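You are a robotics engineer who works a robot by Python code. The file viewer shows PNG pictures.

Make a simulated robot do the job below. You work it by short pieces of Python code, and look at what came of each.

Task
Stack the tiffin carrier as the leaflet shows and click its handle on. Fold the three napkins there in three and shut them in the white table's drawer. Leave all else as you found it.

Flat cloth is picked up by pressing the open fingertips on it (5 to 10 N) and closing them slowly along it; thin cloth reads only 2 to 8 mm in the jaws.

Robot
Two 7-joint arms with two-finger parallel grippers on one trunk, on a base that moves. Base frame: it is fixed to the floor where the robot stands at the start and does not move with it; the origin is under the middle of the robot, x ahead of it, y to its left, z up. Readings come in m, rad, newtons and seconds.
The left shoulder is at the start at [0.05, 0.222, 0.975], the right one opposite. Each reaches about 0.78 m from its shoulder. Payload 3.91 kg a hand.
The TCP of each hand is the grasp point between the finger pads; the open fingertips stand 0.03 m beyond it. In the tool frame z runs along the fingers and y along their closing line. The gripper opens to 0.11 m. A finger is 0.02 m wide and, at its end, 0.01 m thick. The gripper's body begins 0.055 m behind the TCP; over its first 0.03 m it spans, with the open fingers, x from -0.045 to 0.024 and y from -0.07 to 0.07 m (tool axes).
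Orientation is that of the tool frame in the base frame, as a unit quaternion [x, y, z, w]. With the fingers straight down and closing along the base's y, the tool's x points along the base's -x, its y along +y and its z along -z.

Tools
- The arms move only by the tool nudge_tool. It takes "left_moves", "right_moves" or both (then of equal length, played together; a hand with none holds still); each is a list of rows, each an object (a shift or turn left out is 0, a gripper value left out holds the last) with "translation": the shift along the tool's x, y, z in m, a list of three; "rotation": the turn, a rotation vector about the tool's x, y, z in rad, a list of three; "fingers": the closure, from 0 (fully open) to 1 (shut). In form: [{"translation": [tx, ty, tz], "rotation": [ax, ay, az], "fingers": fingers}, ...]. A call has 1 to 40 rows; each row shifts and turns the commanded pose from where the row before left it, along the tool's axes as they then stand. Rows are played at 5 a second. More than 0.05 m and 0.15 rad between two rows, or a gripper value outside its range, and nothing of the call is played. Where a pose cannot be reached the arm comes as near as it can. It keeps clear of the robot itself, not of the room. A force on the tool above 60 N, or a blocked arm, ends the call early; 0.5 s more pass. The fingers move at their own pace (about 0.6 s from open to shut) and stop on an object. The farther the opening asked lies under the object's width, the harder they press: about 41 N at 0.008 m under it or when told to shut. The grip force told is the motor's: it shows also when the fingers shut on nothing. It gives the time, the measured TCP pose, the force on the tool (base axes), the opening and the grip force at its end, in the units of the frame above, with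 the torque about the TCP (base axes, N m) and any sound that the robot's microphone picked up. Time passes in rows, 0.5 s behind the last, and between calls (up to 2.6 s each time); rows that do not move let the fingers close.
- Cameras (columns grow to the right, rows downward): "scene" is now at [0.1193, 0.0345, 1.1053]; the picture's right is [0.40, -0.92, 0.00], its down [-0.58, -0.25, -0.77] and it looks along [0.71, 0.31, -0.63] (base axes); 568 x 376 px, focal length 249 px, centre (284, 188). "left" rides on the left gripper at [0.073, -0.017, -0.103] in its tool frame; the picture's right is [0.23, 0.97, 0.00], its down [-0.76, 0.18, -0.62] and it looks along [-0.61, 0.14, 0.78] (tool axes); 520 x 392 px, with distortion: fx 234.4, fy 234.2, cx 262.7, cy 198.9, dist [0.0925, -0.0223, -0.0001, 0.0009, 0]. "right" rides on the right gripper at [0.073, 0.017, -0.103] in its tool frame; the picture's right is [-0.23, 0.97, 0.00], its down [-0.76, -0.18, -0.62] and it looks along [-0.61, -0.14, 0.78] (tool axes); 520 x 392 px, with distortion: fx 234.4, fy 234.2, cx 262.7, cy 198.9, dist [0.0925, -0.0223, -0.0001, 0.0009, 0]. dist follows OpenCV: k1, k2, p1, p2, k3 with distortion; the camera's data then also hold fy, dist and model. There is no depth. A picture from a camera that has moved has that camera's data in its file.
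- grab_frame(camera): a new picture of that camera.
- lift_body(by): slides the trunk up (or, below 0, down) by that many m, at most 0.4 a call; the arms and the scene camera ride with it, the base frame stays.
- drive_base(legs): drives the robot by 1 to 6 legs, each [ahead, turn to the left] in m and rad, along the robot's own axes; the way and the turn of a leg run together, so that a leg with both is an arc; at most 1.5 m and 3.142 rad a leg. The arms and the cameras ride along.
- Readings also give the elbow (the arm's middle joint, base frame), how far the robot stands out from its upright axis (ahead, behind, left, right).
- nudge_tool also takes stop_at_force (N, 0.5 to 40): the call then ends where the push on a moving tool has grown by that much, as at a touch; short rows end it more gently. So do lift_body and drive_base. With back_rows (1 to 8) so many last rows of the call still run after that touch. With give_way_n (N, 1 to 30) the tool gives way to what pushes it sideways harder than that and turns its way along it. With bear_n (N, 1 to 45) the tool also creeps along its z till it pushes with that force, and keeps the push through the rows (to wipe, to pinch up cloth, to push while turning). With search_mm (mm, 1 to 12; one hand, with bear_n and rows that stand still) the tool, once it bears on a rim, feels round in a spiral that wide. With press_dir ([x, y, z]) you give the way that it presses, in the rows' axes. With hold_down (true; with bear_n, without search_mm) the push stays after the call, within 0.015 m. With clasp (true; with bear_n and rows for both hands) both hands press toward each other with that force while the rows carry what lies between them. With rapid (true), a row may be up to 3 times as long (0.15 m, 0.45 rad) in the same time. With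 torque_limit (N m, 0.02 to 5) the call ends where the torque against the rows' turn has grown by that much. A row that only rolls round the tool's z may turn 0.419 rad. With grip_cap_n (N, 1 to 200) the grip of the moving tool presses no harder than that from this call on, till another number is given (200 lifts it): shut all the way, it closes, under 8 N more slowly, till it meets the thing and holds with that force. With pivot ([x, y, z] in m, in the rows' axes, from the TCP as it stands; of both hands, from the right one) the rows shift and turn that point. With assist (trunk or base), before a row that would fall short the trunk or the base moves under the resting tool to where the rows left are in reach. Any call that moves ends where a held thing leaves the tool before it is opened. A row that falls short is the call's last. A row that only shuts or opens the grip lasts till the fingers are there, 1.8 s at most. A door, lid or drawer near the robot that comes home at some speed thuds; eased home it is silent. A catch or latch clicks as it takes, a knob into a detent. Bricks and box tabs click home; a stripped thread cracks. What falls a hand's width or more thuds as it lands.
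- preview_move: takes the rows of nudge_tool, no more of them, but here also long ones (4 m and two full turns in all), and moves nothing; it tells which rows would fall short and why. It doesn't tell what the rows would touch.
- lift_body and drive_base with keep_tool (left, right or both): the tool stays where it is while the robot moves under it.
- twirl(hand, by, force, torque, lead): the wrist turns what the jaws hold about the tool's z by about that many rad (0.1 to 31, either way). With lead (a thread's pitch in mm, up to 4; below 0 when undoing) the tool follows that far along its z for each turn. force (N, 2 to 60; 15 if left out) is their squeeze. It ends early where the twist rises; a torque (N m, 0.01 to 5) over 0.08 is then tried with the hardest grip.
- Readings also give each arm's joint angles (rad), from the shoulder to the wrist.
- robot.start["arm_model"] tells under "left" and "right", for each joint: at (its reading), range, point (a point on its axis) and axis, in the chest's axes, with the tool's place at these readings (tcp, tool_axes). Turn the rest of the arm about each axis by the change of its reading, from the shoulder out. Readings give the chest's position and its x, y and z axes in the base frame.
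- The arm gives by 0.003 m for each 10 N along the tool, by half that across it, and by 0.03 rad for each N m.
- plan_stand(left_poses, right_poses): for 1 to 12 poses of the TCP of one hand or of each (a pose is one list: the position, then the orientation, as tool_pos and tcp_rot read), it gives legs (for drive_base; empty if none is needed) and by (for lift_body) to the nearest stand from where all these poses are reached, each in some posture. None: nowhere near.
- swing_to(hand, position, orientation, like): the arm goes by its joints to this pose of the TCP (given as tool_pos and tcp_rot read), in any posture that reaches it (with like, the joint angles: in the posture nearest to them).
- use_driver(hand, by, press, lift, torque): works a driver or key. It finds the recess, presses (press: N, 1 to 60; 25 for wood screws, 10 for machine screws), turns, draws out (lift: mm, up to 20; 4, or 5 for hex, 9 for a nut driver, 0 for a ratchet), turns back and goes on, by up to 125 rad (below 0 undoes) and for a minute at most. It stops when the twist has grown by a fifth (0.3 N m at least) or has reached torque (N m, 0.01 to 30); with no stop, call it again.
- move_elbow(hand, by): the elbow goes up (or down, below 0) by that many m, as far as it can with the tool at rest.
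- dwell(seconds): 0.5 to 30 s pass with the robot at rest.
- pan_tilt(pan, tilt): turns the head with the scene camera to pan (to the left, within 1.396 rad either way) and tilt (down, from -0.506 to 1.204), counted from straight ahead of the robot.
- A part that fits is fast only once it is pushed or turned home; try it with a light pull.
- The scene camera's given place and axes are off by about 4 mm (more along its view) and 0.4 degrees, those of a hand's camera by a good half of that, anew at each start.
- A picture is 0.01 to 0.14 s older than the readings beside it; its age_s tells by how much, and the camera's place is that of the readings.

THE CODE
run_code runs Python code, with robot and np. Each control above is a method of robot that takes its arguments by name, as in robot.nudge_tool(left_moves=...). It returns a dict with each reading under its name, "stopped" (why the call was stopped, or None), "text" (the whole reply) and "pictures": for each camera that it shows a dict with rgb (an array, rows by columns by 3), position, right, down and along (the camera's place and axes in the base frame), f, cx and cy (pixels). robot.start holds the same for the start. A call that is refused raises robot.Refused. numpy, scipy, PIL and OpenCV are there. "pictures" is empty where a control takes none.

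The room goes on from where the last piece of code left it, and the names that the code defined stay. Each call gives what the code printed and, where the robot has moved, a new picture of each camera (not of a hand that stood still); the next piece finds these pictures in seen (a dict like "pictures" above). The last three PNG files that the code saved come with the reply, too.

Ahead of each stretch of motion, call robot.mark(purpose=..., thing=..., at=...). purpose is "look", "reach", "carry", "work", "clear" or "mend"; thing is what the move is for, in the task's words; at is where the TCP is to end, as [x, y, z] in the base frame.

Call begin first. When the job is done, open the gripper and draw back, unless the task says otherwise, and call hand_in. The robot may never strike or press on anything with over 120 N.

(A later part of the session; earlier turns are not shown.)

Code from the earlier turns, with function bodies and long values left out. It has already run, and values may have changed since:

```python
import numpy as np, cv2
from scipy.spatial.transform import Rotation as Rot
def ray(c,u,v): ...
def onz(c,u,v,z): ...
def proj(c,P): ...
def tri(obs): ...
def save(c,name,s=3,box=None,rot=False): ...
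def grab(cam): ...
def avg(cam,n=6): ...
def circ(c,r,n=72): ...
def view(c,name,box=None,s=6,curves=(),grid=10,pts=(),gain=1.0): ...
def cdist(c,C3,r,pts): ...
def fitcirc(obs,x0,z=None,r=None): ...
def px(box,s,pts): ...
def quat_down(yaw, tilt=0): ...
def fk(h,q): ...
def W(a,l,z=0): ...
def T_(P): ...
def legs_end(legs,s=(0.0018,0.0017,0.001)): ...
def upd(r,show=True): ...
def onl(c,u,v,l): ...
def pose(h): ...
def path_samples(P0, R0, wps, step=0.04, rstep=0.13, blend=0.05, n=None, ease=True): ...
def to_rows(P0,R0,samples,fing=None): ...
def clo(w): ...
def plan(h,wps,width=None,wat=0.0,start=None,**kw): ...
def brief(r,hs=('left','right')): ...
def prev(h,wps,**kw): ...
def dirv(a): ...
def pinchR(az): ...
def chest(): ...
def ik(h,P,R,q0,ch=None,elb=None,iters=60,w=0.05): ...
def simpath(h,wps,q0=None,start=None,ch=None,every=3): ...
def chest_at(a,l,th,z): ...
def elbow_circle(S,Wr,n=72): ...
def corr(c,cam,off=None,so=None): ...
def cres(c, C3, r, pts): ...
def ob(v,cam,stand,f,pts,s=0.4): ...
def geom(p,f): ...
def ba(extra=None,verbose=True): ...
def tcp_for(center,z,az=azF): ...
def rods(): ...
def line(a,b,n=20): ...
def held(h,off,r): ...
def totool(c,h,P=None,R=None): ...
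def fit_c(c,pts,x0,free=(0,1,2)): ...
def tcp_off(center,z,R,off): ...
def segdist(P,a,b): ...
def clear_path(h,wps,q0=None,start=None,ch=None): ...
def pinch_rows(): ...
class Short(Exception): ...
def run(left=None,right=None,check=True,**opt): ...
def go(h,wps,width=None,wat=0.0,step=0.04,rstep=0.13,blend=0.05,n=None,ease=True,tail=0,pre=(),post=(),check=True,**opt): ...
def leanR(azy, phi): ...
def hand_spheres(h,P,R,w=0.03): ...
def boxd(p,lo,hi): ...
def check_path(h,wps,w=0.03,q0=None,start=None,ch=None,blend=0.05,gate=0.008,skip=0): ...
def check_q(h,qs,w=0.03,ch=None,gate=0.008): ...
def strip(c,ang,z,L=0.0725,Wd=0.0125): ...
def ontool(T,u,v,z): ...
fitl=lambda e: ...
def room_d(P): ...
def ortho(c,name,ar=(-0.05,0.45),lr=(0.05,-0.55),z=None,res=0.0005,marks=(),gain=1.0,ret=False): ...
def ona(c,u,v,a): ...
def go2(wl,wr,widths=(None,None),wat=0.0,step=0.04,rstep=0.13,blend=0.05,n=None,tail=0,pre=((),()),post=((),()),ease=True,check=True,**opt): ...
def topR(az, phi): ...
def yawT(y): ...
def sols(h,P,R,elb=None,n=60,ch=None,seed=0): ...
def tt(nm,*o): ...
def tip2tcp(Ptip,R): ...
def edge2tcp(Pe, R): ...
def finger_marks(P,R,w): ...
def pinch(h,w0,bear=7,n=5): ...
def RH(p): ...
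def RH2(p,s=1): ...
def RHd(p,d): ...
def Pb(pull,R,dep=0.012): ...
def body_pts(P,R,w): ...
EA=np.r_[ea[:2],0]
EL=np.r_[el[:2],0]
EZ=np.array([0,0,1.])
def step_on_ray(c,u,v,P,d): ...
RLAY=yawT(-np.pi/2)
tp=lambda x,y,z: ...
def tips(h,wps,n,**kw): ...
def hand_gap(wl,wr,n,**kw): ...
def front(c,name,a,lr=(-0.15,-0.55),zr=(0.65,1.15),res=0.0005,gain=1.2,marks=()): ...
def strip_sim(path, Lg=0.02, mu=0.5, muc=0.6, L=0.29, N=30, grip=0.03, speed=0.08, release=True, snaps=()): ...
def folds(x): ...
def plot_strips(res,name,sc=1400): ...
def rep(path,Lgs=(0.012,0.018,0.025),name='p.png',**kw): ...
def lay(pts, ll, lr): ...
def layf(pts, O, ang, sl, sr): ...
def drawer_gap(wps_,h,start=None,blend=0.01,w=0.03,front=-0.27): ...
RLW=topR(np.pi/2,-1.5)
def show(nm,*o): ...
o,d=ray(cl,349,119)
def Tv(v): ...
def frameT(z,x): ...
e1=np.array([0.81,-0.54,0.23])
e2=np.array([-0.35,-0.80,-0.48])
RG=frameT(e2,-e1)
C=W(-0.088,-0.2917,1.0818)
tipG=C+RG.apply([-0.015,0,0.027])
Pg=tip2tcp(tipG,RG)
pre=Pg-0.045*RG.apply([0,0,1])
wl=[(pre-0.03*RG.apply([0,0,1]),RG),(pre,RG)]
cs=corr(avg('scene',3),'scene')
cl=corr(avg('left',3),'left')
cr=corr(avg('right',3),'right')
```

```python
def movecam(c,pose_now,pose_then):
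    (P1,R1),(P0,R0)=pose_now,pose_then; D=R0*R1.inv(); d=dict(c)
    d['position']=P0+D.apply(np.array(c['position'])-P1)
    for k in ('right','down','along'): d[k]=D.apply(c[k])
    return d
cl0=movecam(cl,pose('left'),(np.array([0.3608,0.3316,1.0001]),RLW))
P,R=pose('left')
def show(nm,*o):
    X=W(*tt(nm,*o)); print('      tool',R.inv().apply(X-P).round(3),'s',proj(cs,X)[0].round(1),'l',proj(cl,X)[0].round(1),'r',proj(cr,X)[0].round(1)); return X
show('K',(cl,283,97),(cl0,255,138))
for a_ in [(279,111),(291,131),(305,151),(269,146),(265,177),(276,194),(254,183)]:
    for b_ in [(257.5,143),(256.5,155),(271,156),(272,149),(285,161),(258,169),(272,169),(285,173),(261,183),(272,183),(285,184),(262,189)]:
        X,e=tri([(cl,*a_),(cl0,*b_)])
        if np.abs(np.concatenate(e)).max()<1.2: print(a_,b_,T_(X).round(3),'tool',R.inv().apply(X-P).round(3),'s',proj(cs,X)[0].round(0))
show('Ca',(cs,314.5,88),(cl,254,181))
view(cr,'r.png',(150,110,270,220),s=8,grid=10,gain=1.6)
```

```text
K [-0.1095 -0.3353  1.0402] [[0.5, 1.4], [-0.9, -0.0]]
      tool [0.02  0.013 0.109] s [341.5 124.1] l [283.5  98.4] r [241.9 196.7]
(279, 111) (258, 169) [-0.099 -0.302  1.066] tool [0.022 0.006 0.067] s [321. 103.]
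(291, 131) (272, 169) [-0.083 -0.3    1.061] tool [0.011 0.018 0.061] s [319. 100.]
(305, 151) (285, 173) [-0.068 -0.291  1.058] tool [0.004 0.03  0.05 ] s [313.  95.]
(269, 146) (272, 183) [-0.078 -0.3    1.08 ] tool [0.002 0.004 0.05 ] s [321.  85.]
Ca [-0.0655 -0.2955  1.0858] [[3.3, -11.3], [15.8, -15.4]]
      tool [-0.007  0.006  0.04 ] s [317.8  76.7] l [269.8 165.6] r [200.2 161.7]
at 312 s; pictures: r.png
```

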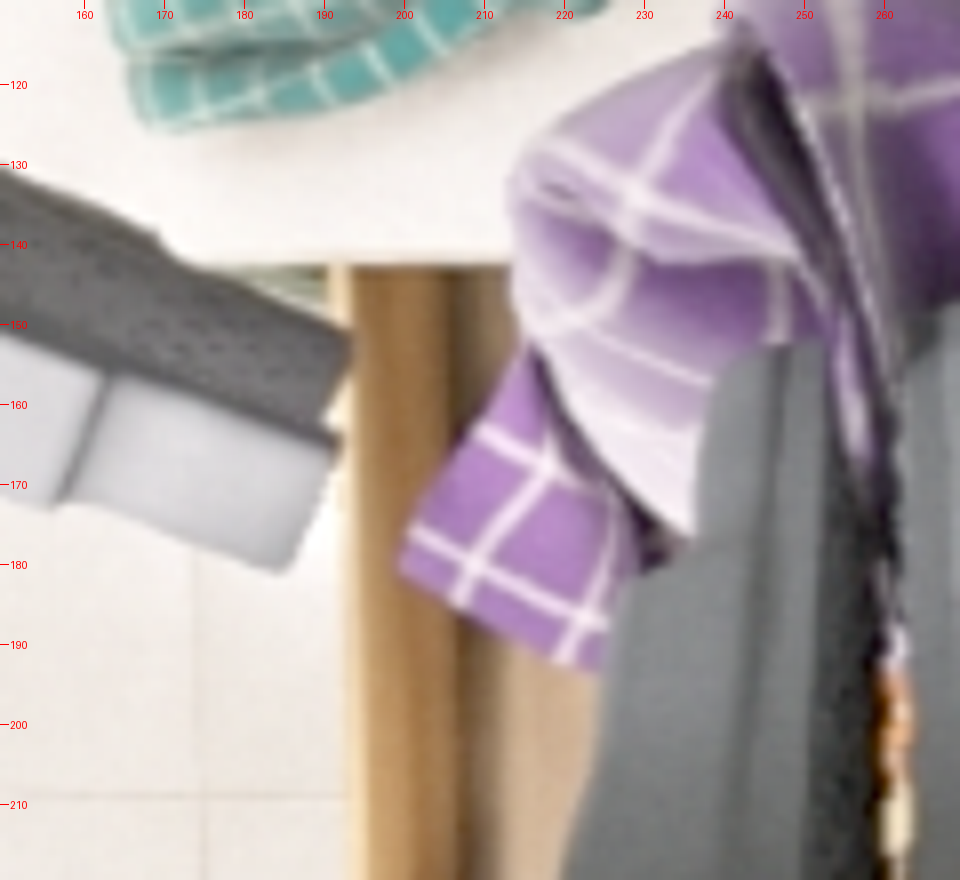

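```python
P,R=pose('left')
r=go('left',[(P+R.apply([0,0,0.045]),RG)],step=0.014,tail=1)
cs=corr(avg('scene',3),'scene'); cl=corr(avg('left',3),'left'); cr=corr(avg('right',3),'right')
view(cs,'s.png',(270,30,390,140),s=8,grid=10,gain=1.6)
view(cl,'l.png',(190,70,350,250),s=5.5,grid=10,gain=1.6)
view(cr,'r.png',(150,110,270,220),s=8,grid=10,gain=1.6)
```

```text
t 313.6 stopped: None
  left pos [0.4327 0.1984 1.0865] T [-0.075 -0.297  1.086] z-axis [-0.123 -0.867 -0.483] yaw -0.695 F [-2.7, 2.9, 1.7] M [-0.06, -0.3, 0.41] w 0.0277 g 0.1 
     elbowT [-0.209  0.059  1.136] q [1.497, 0.487, -1.365, 1.368, 2.443, -1.258, 0.082]
  >> left joints allow a turn about the tool's z of: [3.316, -3.142] | stops so far: 1
at 314 s; pictures: scene, left, s.png, l.png, r.png
```

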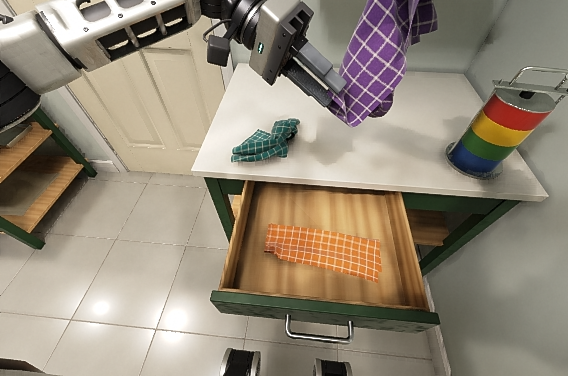

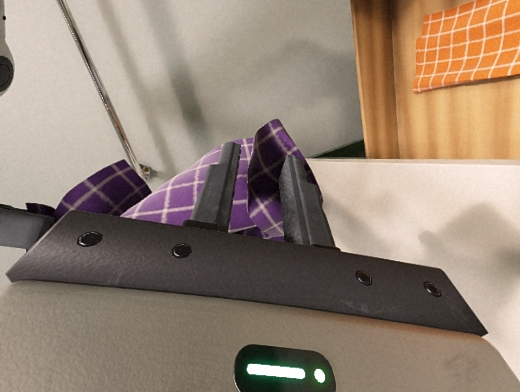

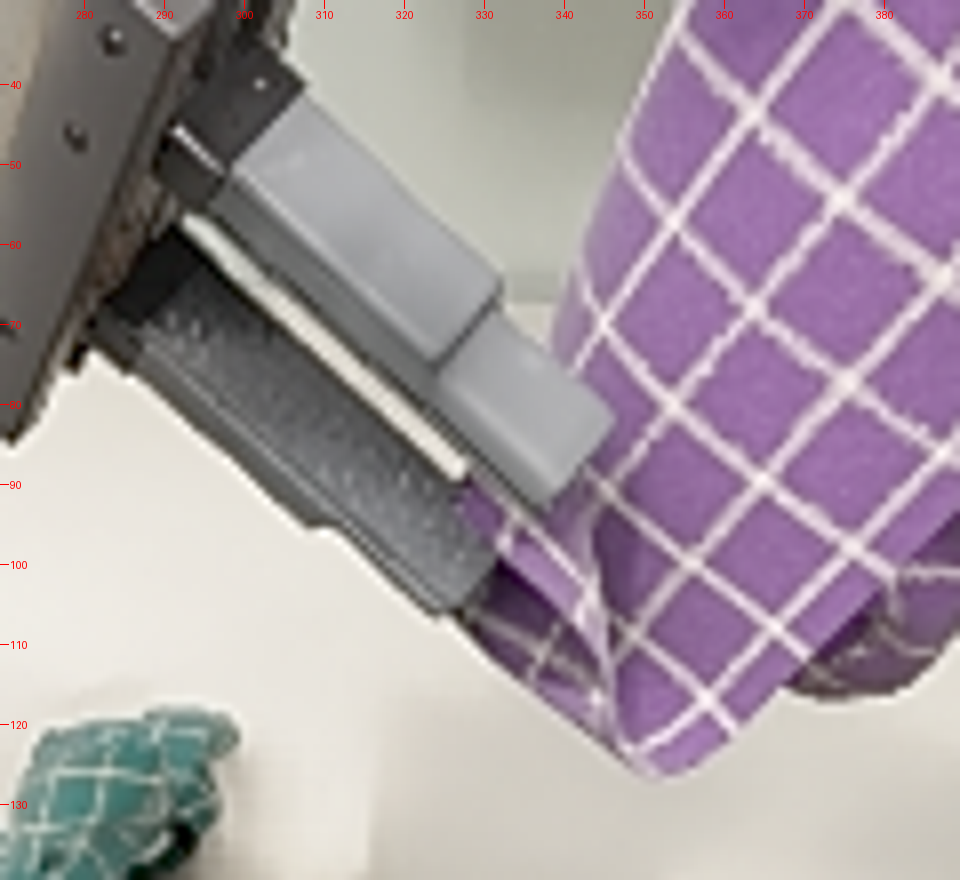

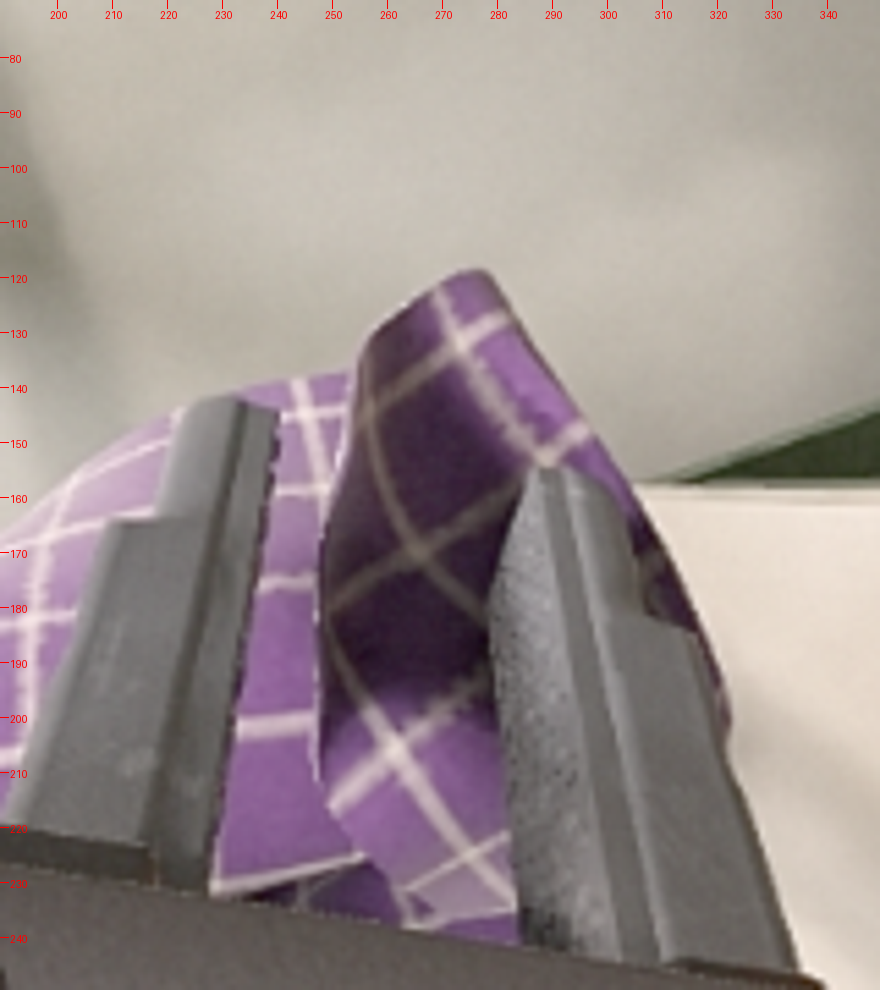

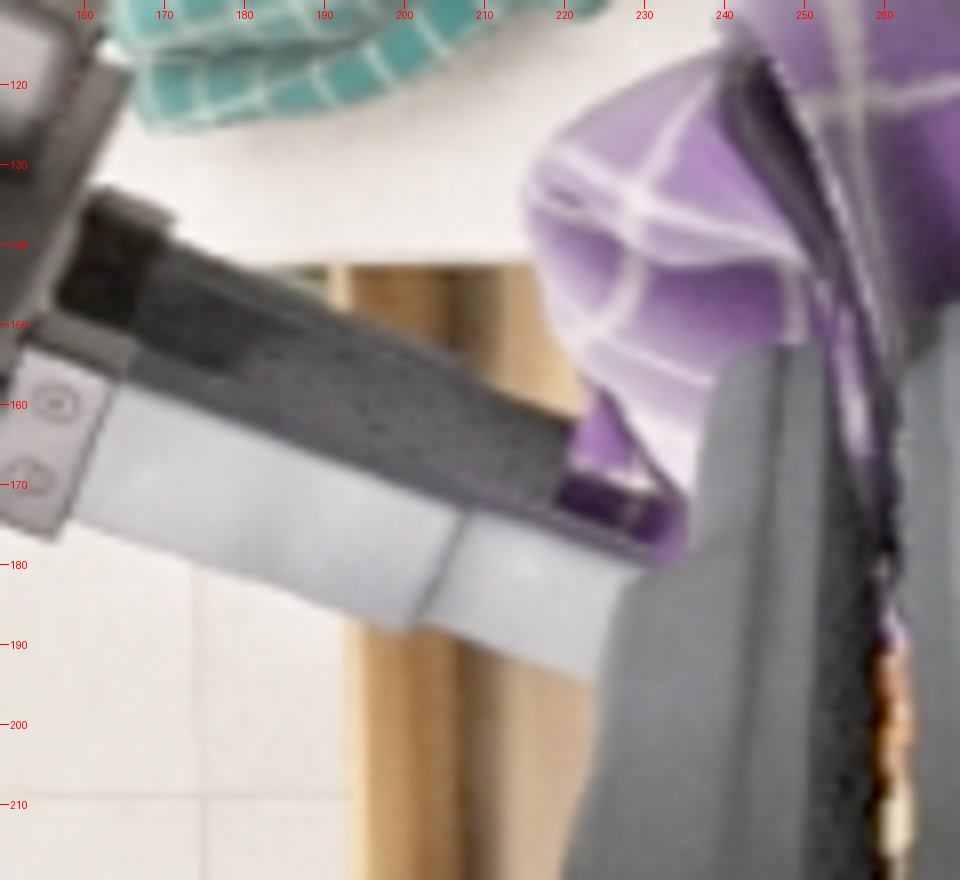

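```python
r=run(left=[{'translation':[0.002,-0.002,0.004],'fingers':clo(0.016)},{'fingers':1.0},{}])
cs=corr(avg('scene',3),'scene'); cl=corr(avg('left',3),'left')
view(cs,'s.png',(270,30,390,140),s=8,grid=10,gain=1.6)
view(cl,'l.png',(190,70,350,250),s=5.5,grid=10,gain=1.6)
```

```text
t 314.3 stopped: None
  left pos [0.4299 0.1951 1.0858] T [-0.078 -0.3    1.086] z-axis [-0.123 -0.867 -0.483] yaw -0.695 F [-2.0, 3.3, 1.3] M [-0.01, -0.22, 0.31] w 0.0016 g 40.7 
     elbowT [-0.21   0.06   1.135] q [1.494, 0.49, -1.365, 1.388, 2.438, -1.243, 0.091]
  >> left joints allow a turn about the tool's z of: [3.316, -3.142] | stops so far: 1
at 314 s; pictures: scene, left, s.png, l.png
```

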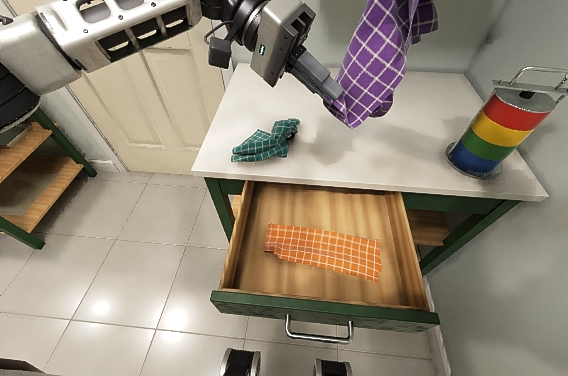

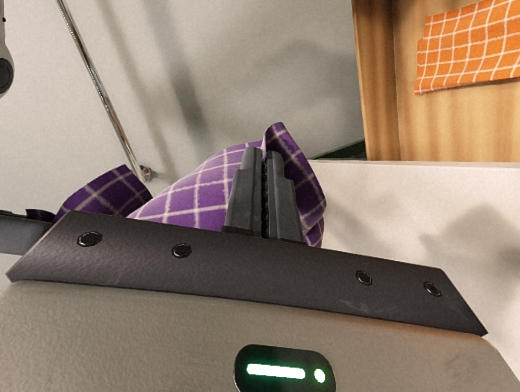

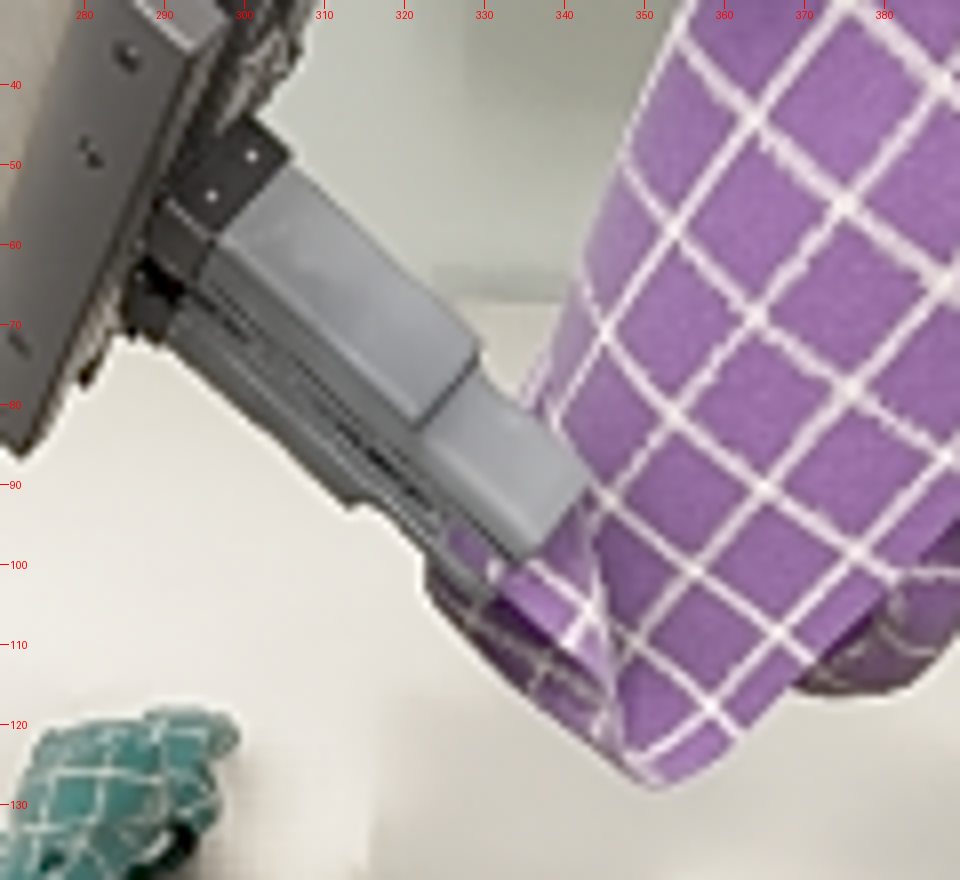

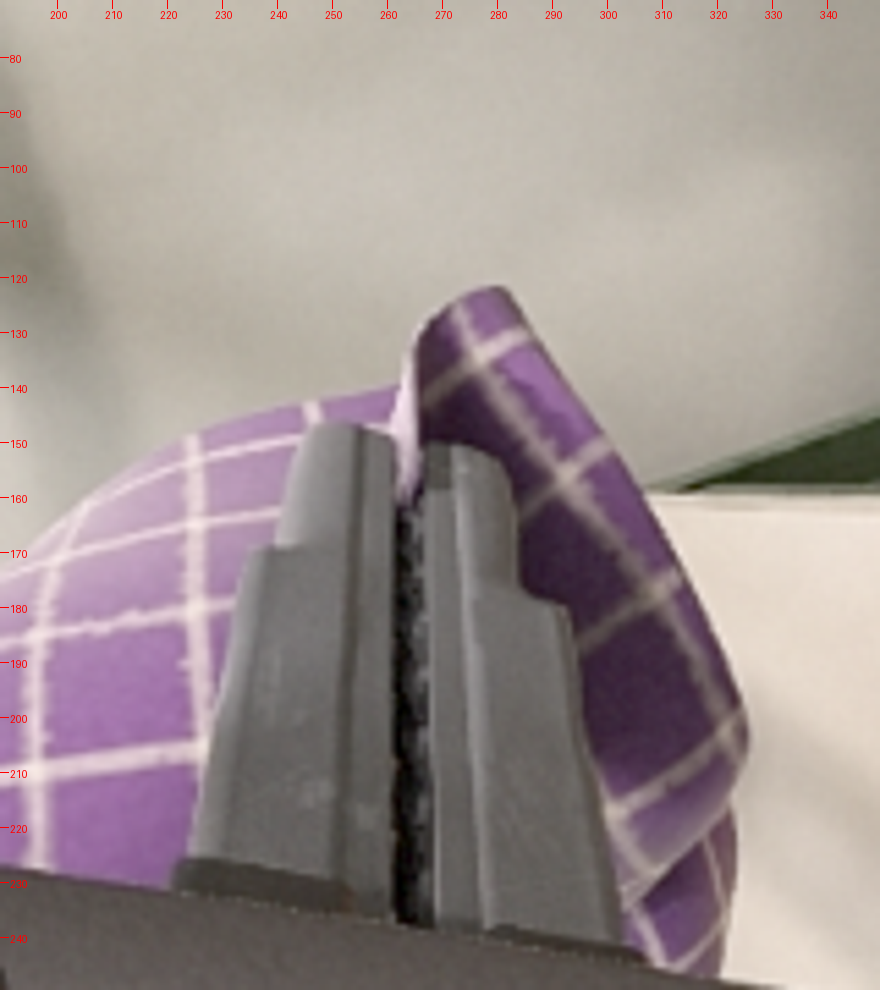

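```python
wl=[(W(-0.09,-0.125,1.245),RLAY)]
wr=[(W(-0.10,-0.285,1.19),topR(1.3,1.0))]
n=14
print(hand_gap(wl,wr,n).round(3)); print(np.linalg.norm(tips('left',wl,n)-tips('right',wr,n),axis=1).round(3))
check_path('right',wr,w=0.004); simpath('left',wl,every=100)
print(robot.preview_move(left_moves=plan('left',wl,n=n),right_moves=plan('right',wr,n=n))['text'])
```

```text
[0.076 0.07  0.068 0.067 0.069 0.074 0.081 0.085 0.092 0.098 0.105 0.114
 0.124 0.13 ]
[0.141 0.133 0.125 0.118 0.113 0.109 0.107 0.108 0.11  0.114 0.12  0.128
 0.137 0.142]
{'rail': (0.092, 'elbow', 9), 'rail_any': (0.083, 'elbow', 9)} n 13 ikerr 0.0 q [ 1.72  0.72 -1.26  1.91 -1.27  0.91 -0.06] elbow [-0.246 -0.689  1.192]
[-0.079 -0.294  1.091] elb [-0.209  0.06   1.142] [ 1.52  0.49 -1.37  1.38  2.43 -1.28  0.08] 0.0
[-0.09  -0.125  1.245] elb [-0.264  0.068  1.31 ] [ 2.2   0.52 -1.58  1.33  2.06 -1.99 -0.67] 0.0
every row is in reach
at 314 s; pictures: scene
```

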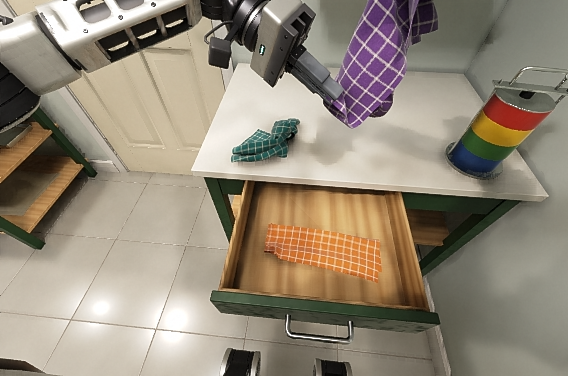

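```python
wl=[(W(-0.09,-0.125,1.245),RLAY)]
wr=[(W(-0.10,-0.30,1.19),topR(0.9,0.85)),(W(-0.105,-0.255,1.13),topR(1.35,1.0))]
n=15
g=hand_gap(wl,wr,n); d=np.linalg.norm(tips('left',wl,n)-tips('right',wr,n),axis=1); print(g.min(),d.round(3))
assert g.min()>0.04 and d.max()<0.165
robot.mark(purpose='carry',thing='purple napkin',at=wl[0][0].round(3).tolist())
r=go2(wl,wr,n=n)
view(grab('scene'),'s0.png',(120,0,400,200),s=3.5,grid=20,gain=1.5)
RS=topR(1.5,1.45)
wr=[(W(-0.115,-0.32,1.11),topR(1.4,1.1)),(W(-0.125,-0.32,1.02),RS)]
check_path('right',wr,w=0.04)
robot.mark(purpose='clear',thing='purple napkin',at=wr[-1][0].round(3).tolist())
r=go('right',wr,step=0.025,pre=[{'fingers':clo(0.04)}],tail=2)
```

```text
0.05844151041948413 [0.14  0.129 0.119 0.109 0.1   0.092 0.086 0.082 0.081 0.084 0.092 0.105
 0.12  0.137 0.146]
t 317.9 stopped: None
  left pos [0.3727 0.3612 1.2449] T [-0.09  -0.125  1.245] z-axis [ 0.    -0.003 -1.   ] yaw -1.313 F [-0.9, -1.0, -1.1] M [0.2, -0.31, -0.07] w 0.0016 g 41.3 
     elbowT [-0.278  0.067  1.328] q [2.3, 0.517, -1.737, 1.325, 2.149, -1.911, -0.723]
  right pos [0.3927 0.2313 1.1304] T [-0.105 -0.255  1.13 ] z-axis [-0.039  0.841 -0.54 ] yaw -1.525 F [0.7, -0.7, -3.2] M [0.48, 0.17, 0.09] w 0.0031 g 41.0 
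     elbowT [-0.234 -0.676  1.169] q [1.625, 0.668, -1.356, 1.946, -1.375, 0.789, -0.072]
  >> left joints allow a turn about the tool's z of: [2.269, -4.014] | right joints allow a turn about the tool's z of: [4.712, -2.967] | stops so far: 1
{'rail': (0.056, 'elbow', 4), 'rail_any': (0.033, 'elbow', 5)} n 9 ikerr 0.0 q [ 0.83  0.89 -1.03  1.97 -0.8   0.61 -1.22] elbow [-0.325 -0.728  1.023]
t 320.6 stopped: None
  right pos [0.3903 0.1627 1.0197] T [-0.125 -0.321  1.02 ] z-axis [-0.185  0.975 -0.121] yaw -1.383 F [2.0, -0.9, -3.4] M [0.45, 0.12, 0.46] w 0.0402 g 0.0 
     elbowT [-0.326 -0.728  1.021] q [0.812, 0.888, -1.012, 1.97, -0.82, 0.611, -1.201]
  >> right joints allow a turn about the tool's z of: [5.585, -2.094] | stops so far: 1
at 321 s; pictures: scene, right, left, s0.png
```

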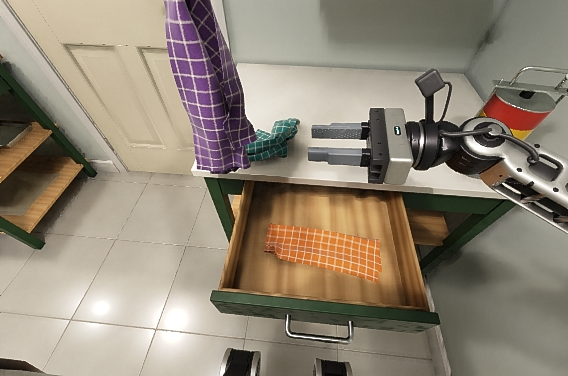

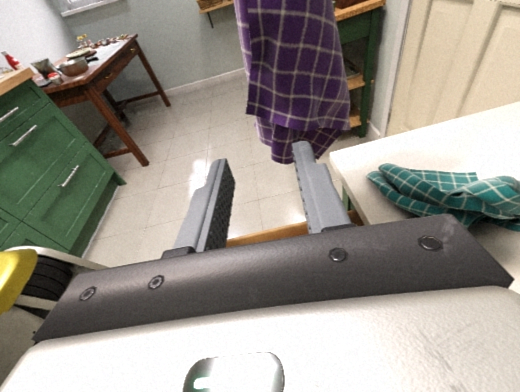

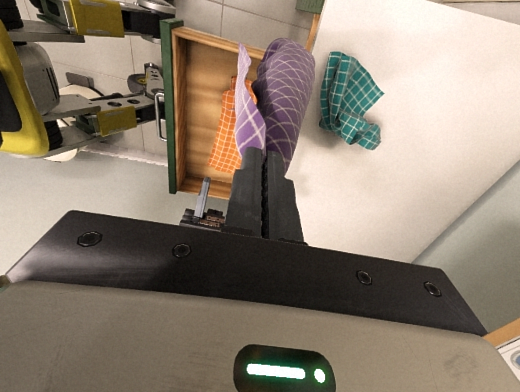

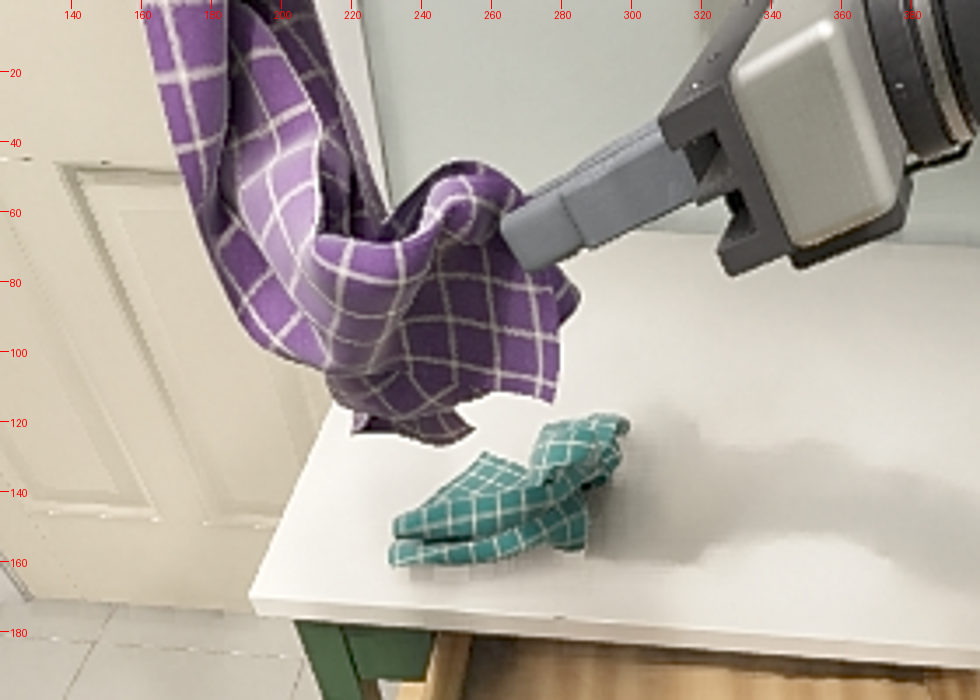

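```python
cs=corr(avg('scene',5),'scene'); cl=corr(avg('left',5),'left'); cr=corr(avg('right',5),'right')
view(cs,'s.png',(150,0,280,185),s=5.6,grid=10,gain=1.8)
view(cl,'l.png',(215,25,330,185),s=6,grid=10,gain=1.6)
view(cr,'r.png',(220,0,370,175),s=6,grid=10,gain=2.0)
```

```text
at 324 s; pictures: s.png, l.png, r.png
```

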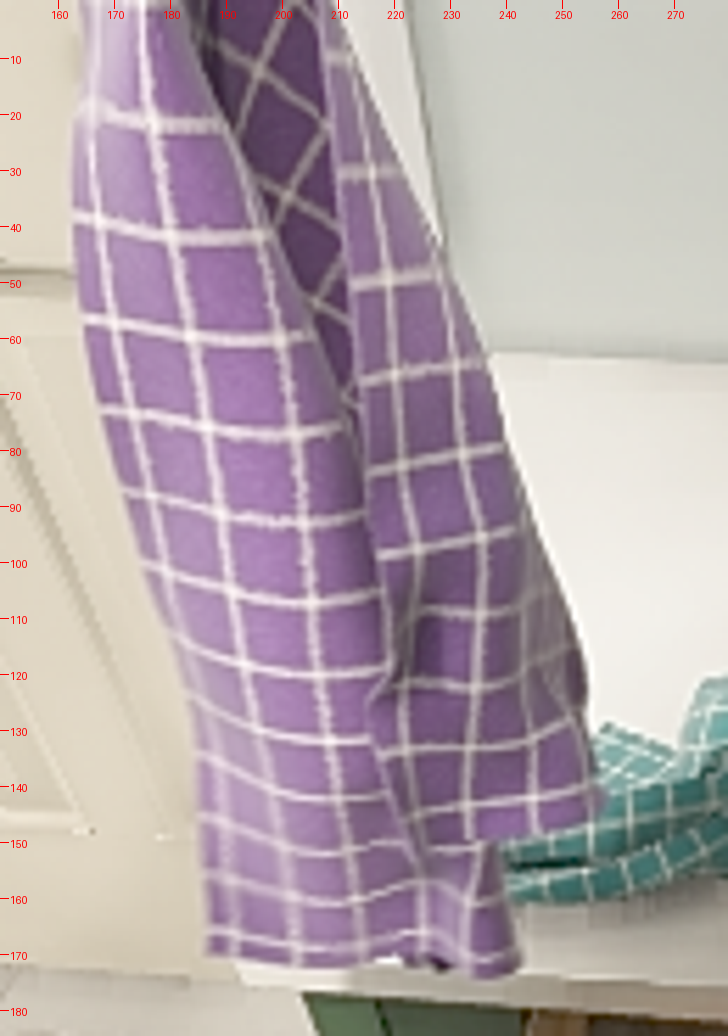

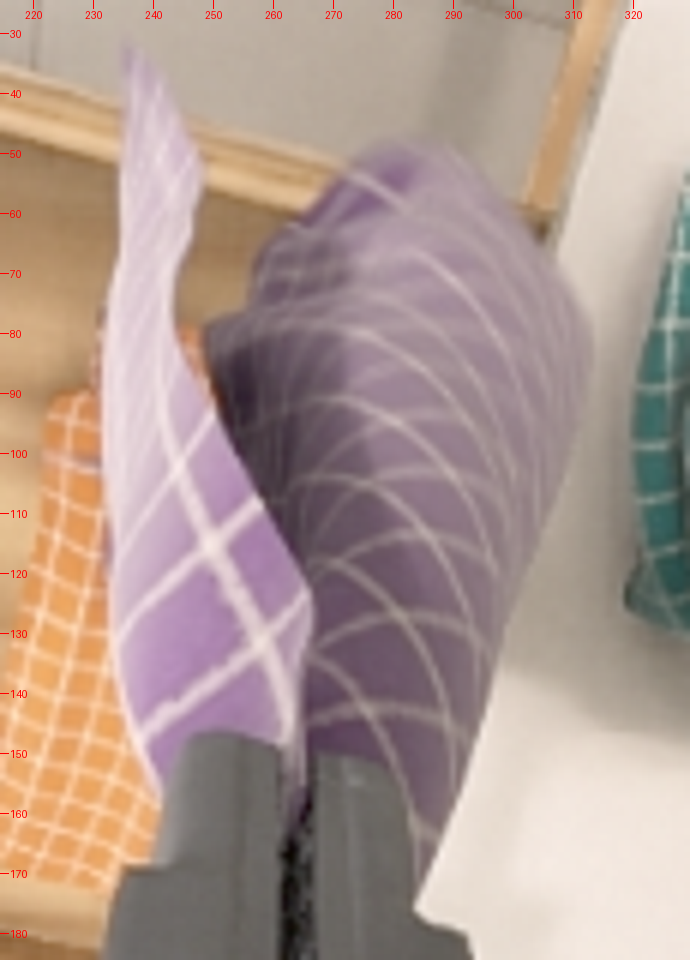

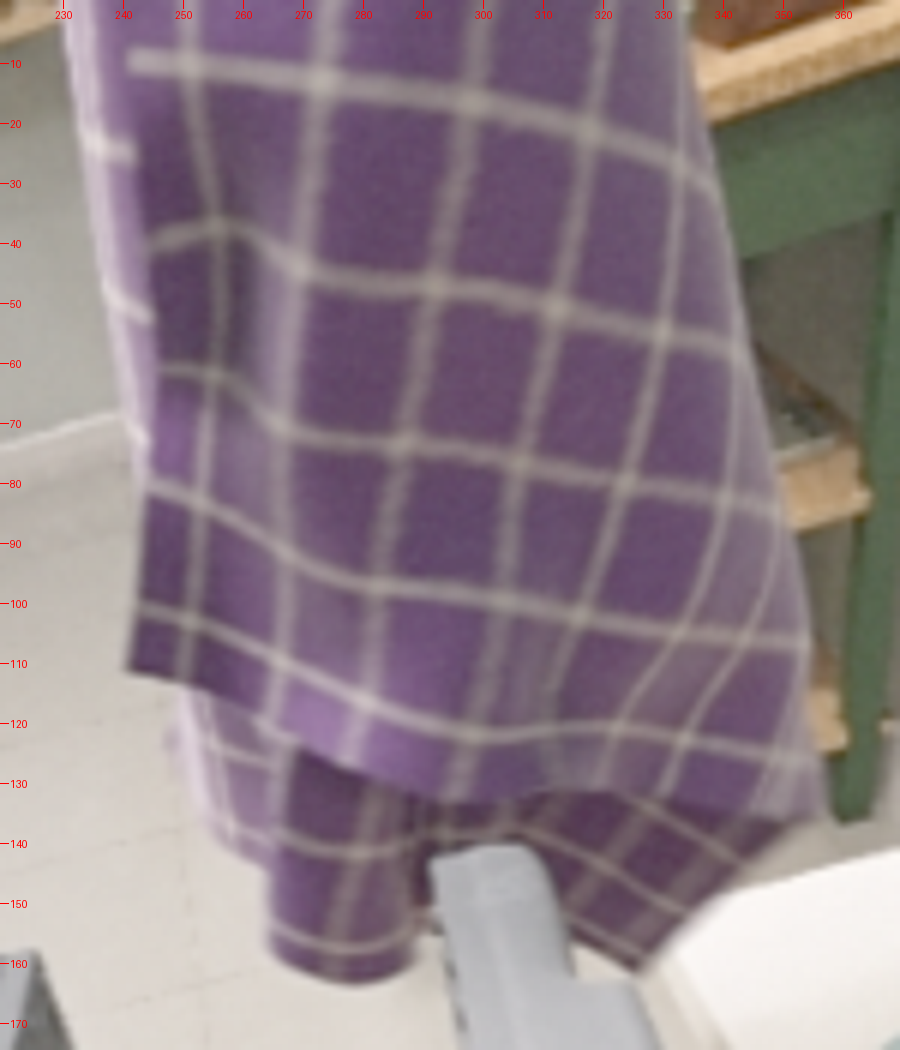

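```python
cs=corr(avg('scene',2),'scene'); cr=corr(avg('right',2),'right'); cl=corr(avg('left',2),'left')
view(cs,'s.png',(195,85,275,180),s=10,grid=10,gain=1.8)
view(cr,'r.png',(225,30,335,170),s=7,grid=10,gain=2.0)
tt('C1',(cs,222.5,151),(cr,240.5,111))
tt('g11',(cs,223,144.5),(cr,251.5,103))
tt('g21',(cs,233,143),(cr,266,109))
tt('g31',(cs,245,141.5),(cr,280,117))
tt('g12',(cs,221.5,133.5),(cr,253,83))
tt('g22',(cs,233.5,133),(cr,267,92))
tt('C3',(cs,186,170),(cl,236,31))
tt('C2',(cs,228.5,172.5),(cr,326,161.5))
```

```text
C1 [-0.1372 -0.1583  0.9936] [[0.4, 1.0], [0.4, -1.5]]
g11 [-0.124  -0.1559  0.9966] [[0.1, 0.2], [0.1, -0.4]]
g21 [-0.1108 -0.1677  0.9904] [[-0.1, -0.4], [-0.2, 0.6]]
g31 [-0.0992 -0.1846  0.9857] [[-0.2, -0.7], [-0.4, 1.1]]
g12 [-0.1177 -0.1551  1.0145] [[-0.1, -0.3], [-0.1, 0.4]]
g22 [-0.1063 -0.1703  1.0078] [[-0.1, -0.5], [-0.2, 0.8]]
C3 [-0.1388 -0.087   0.9468] [[1.3, -0.5], [-0.8, -2.0]]
C2 [-0.0399 -0.1143  0.8458] [[-1.6, -4.1], [-2.9, 5.6]]
at 324 s; pictures: s.png, r.png
```

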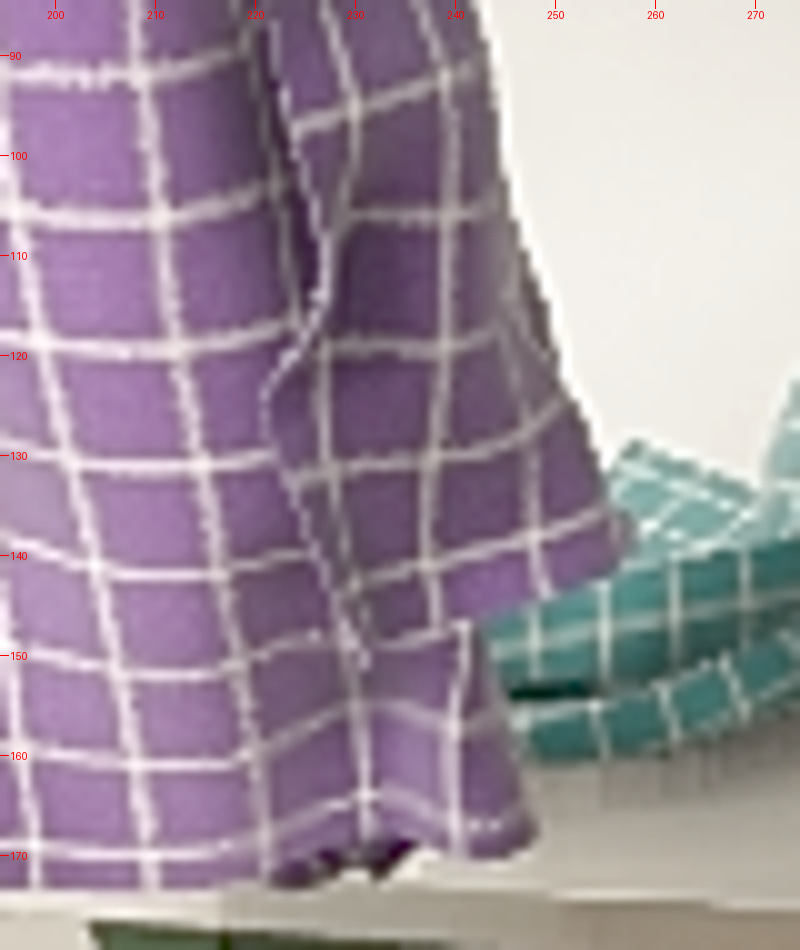

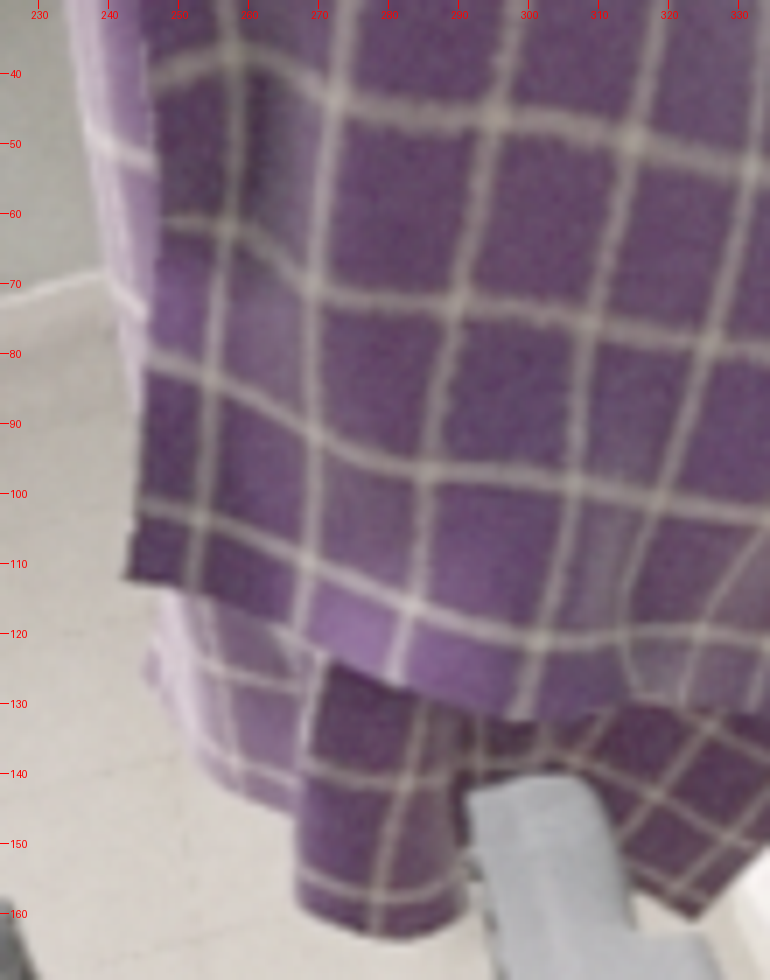

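```python
tt('C1',(cs,230.5,151),(cr,242.5,112)); tt('g11',(cs,230,143),(cr,253,103.5)); tt('g21',(cs,237.5,140.5),(cr,268,110)); tt('g31',(cs,248,138),(cr,283.5,116)); tt('g12',(cs,227.5,131.5),(cr,254.5,84)); tt('g22',(cs,238,130.5),(cr,269.5,92))
wl=[(W(-0.15,-0.125,1.245),yawT(-np.pi/2+1.75))]
simpath('left',wl,every=100)
robot.mark(purpose='work',thing='purple napkin',at=wl[0][0].round(3).tolist())
r=go('left',wl,rstep=0.11,tail=3)
```

```text
C1 [-0.1355 -0.1703  0.9956] [[-0.1, -0.2], [-0.1, 0.3]]
g11 [-0.1225 -0.1673  1.    ] [[-0.0, -0.1], [-0.0, 0.1]]
g21 [-0.1086 -0.1755  0.9933] [[0.1, 0.2], [0.1, -0.4]]
g31 [-0.0955 -0.1898  0.9893] [[-0.0, -0.1], [-0.1, 0.2]]
g12 [-0.1161 -0.1648  1.0171] [[0.0, 0.1], [0.1, -0.2]]
g22 [-0.1038 -0.1776  1.0107] [[-0.0, -0.1], [-0.0, 0.1]]
[-0.092 -0.125  1.245] elb [-0.28   0.068  1.329] [ 2.31  0.52 -1.74  1.33  2.16 -1.91 -0.67] 0.0
[-0.15  -0.125  1.245] elb [-0.34   0.083  1.37 ] [ 2.6   0.57 -2.04  1.58  2.4  -1.75  1.06] 0.0
t 328.0 stopped: None
  left pos [0.3151 0.3442 1.2445] T [-0.15  -0.126  1.244] z-axis [ 0.004  0.001 -1.   ] yaw 0.443 F [-1.3, 0.9, 0.0] M [0.0, -0.14, -0.05] w 0.0016 g 41.0 
     elbowT [-0.344  0.081  1.375] q [2.627, 0.56, -2.07, 1.59, 2.416, -1.726, 1.044]
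  >> left joints allow a turn about the tool's z of: [4.189, -2.269] | stops so far: 1
at 328 s; pictures: scene, left
```

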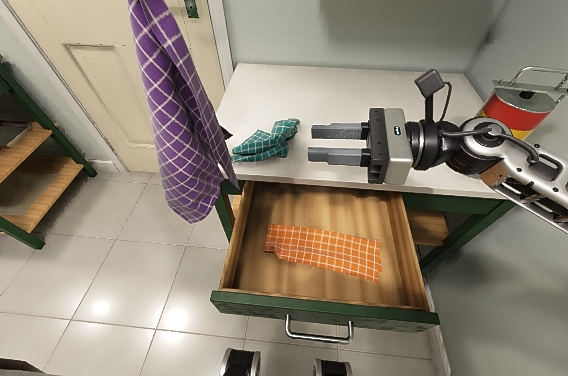

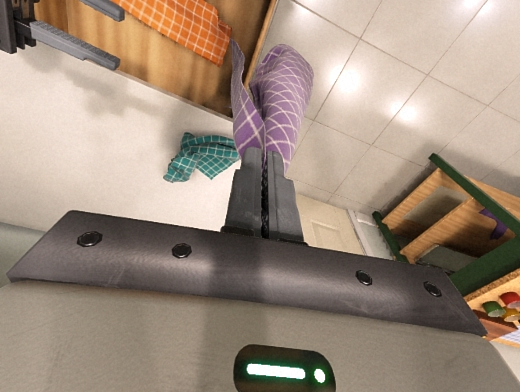

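```python
cs=corr(grab('scene'),'scene'); cr=corr(grab('right'),'right'); cl=corr(grab('left'),'left')
view(cs,'s.png',(150,40,300,220),s=5.5,grid=10,gain=1.8)
view(cr,'r.png',(190,0,350,175),s=6,grid=10,gain=2.0)
```

```text
at 330 s; pictures: s.png, r.png
```

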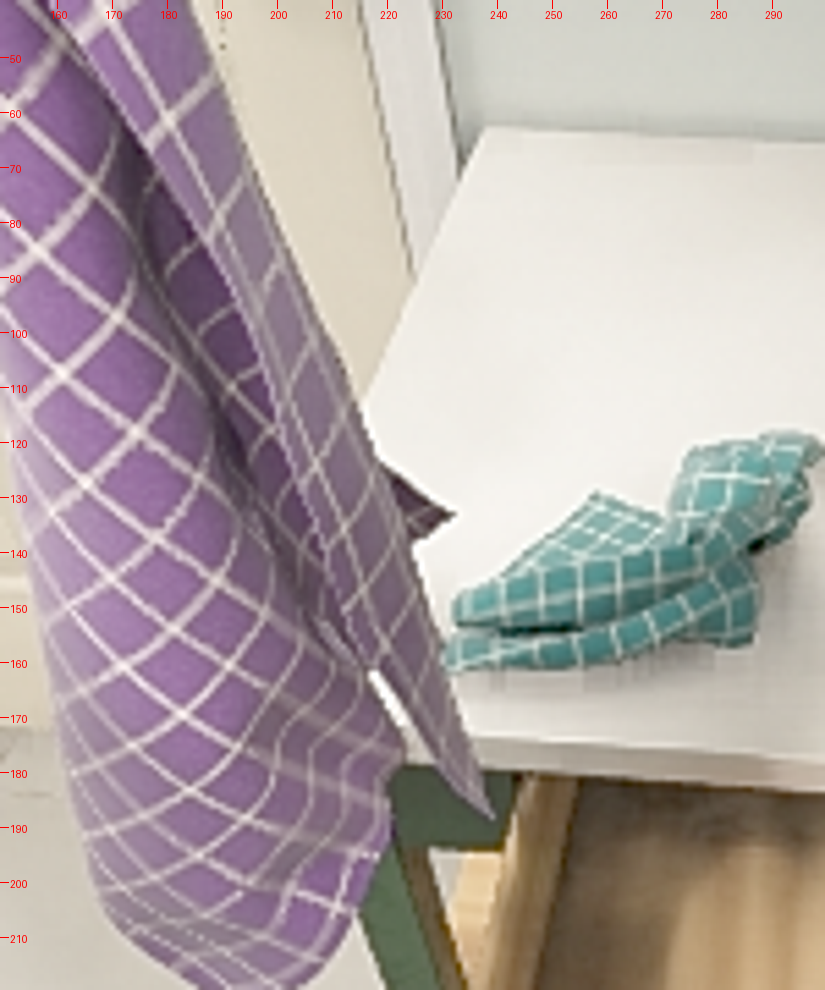

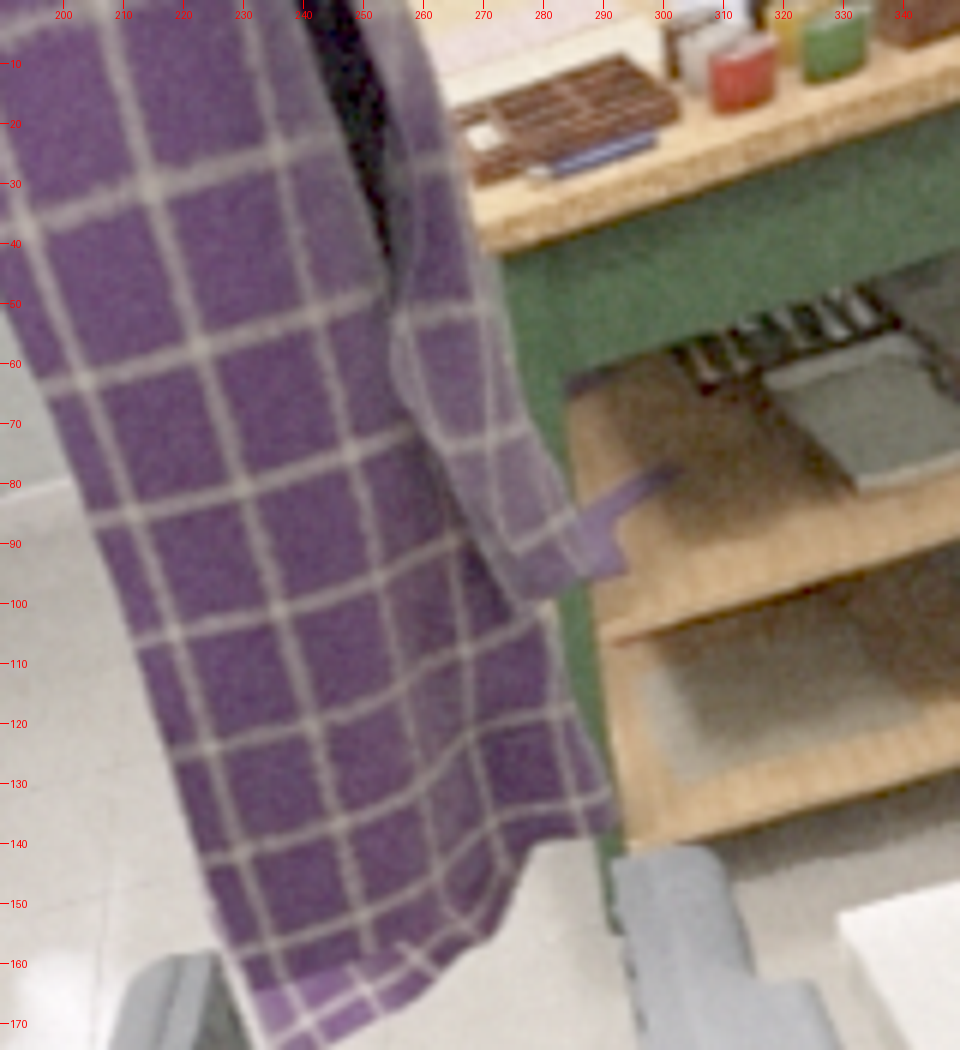

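```python
cs=corr(avg('scene',4),'scene'); cr=corr(avg('right',5),'right'); cl=corr(avg('left',3),'left')
view(cs,'s.png',(195,95,255,195),s=10,grid=10,gain=2.0)
view(cr,'r.png',(220,10,320,150),s=7,grid=10,gain=2.0)
view(cl,'l.png',(210,25,330,185),s=6,grid=10,gain=1.6)
```

```text
at 330 s; pictures: s.png, r.png, l.png
```

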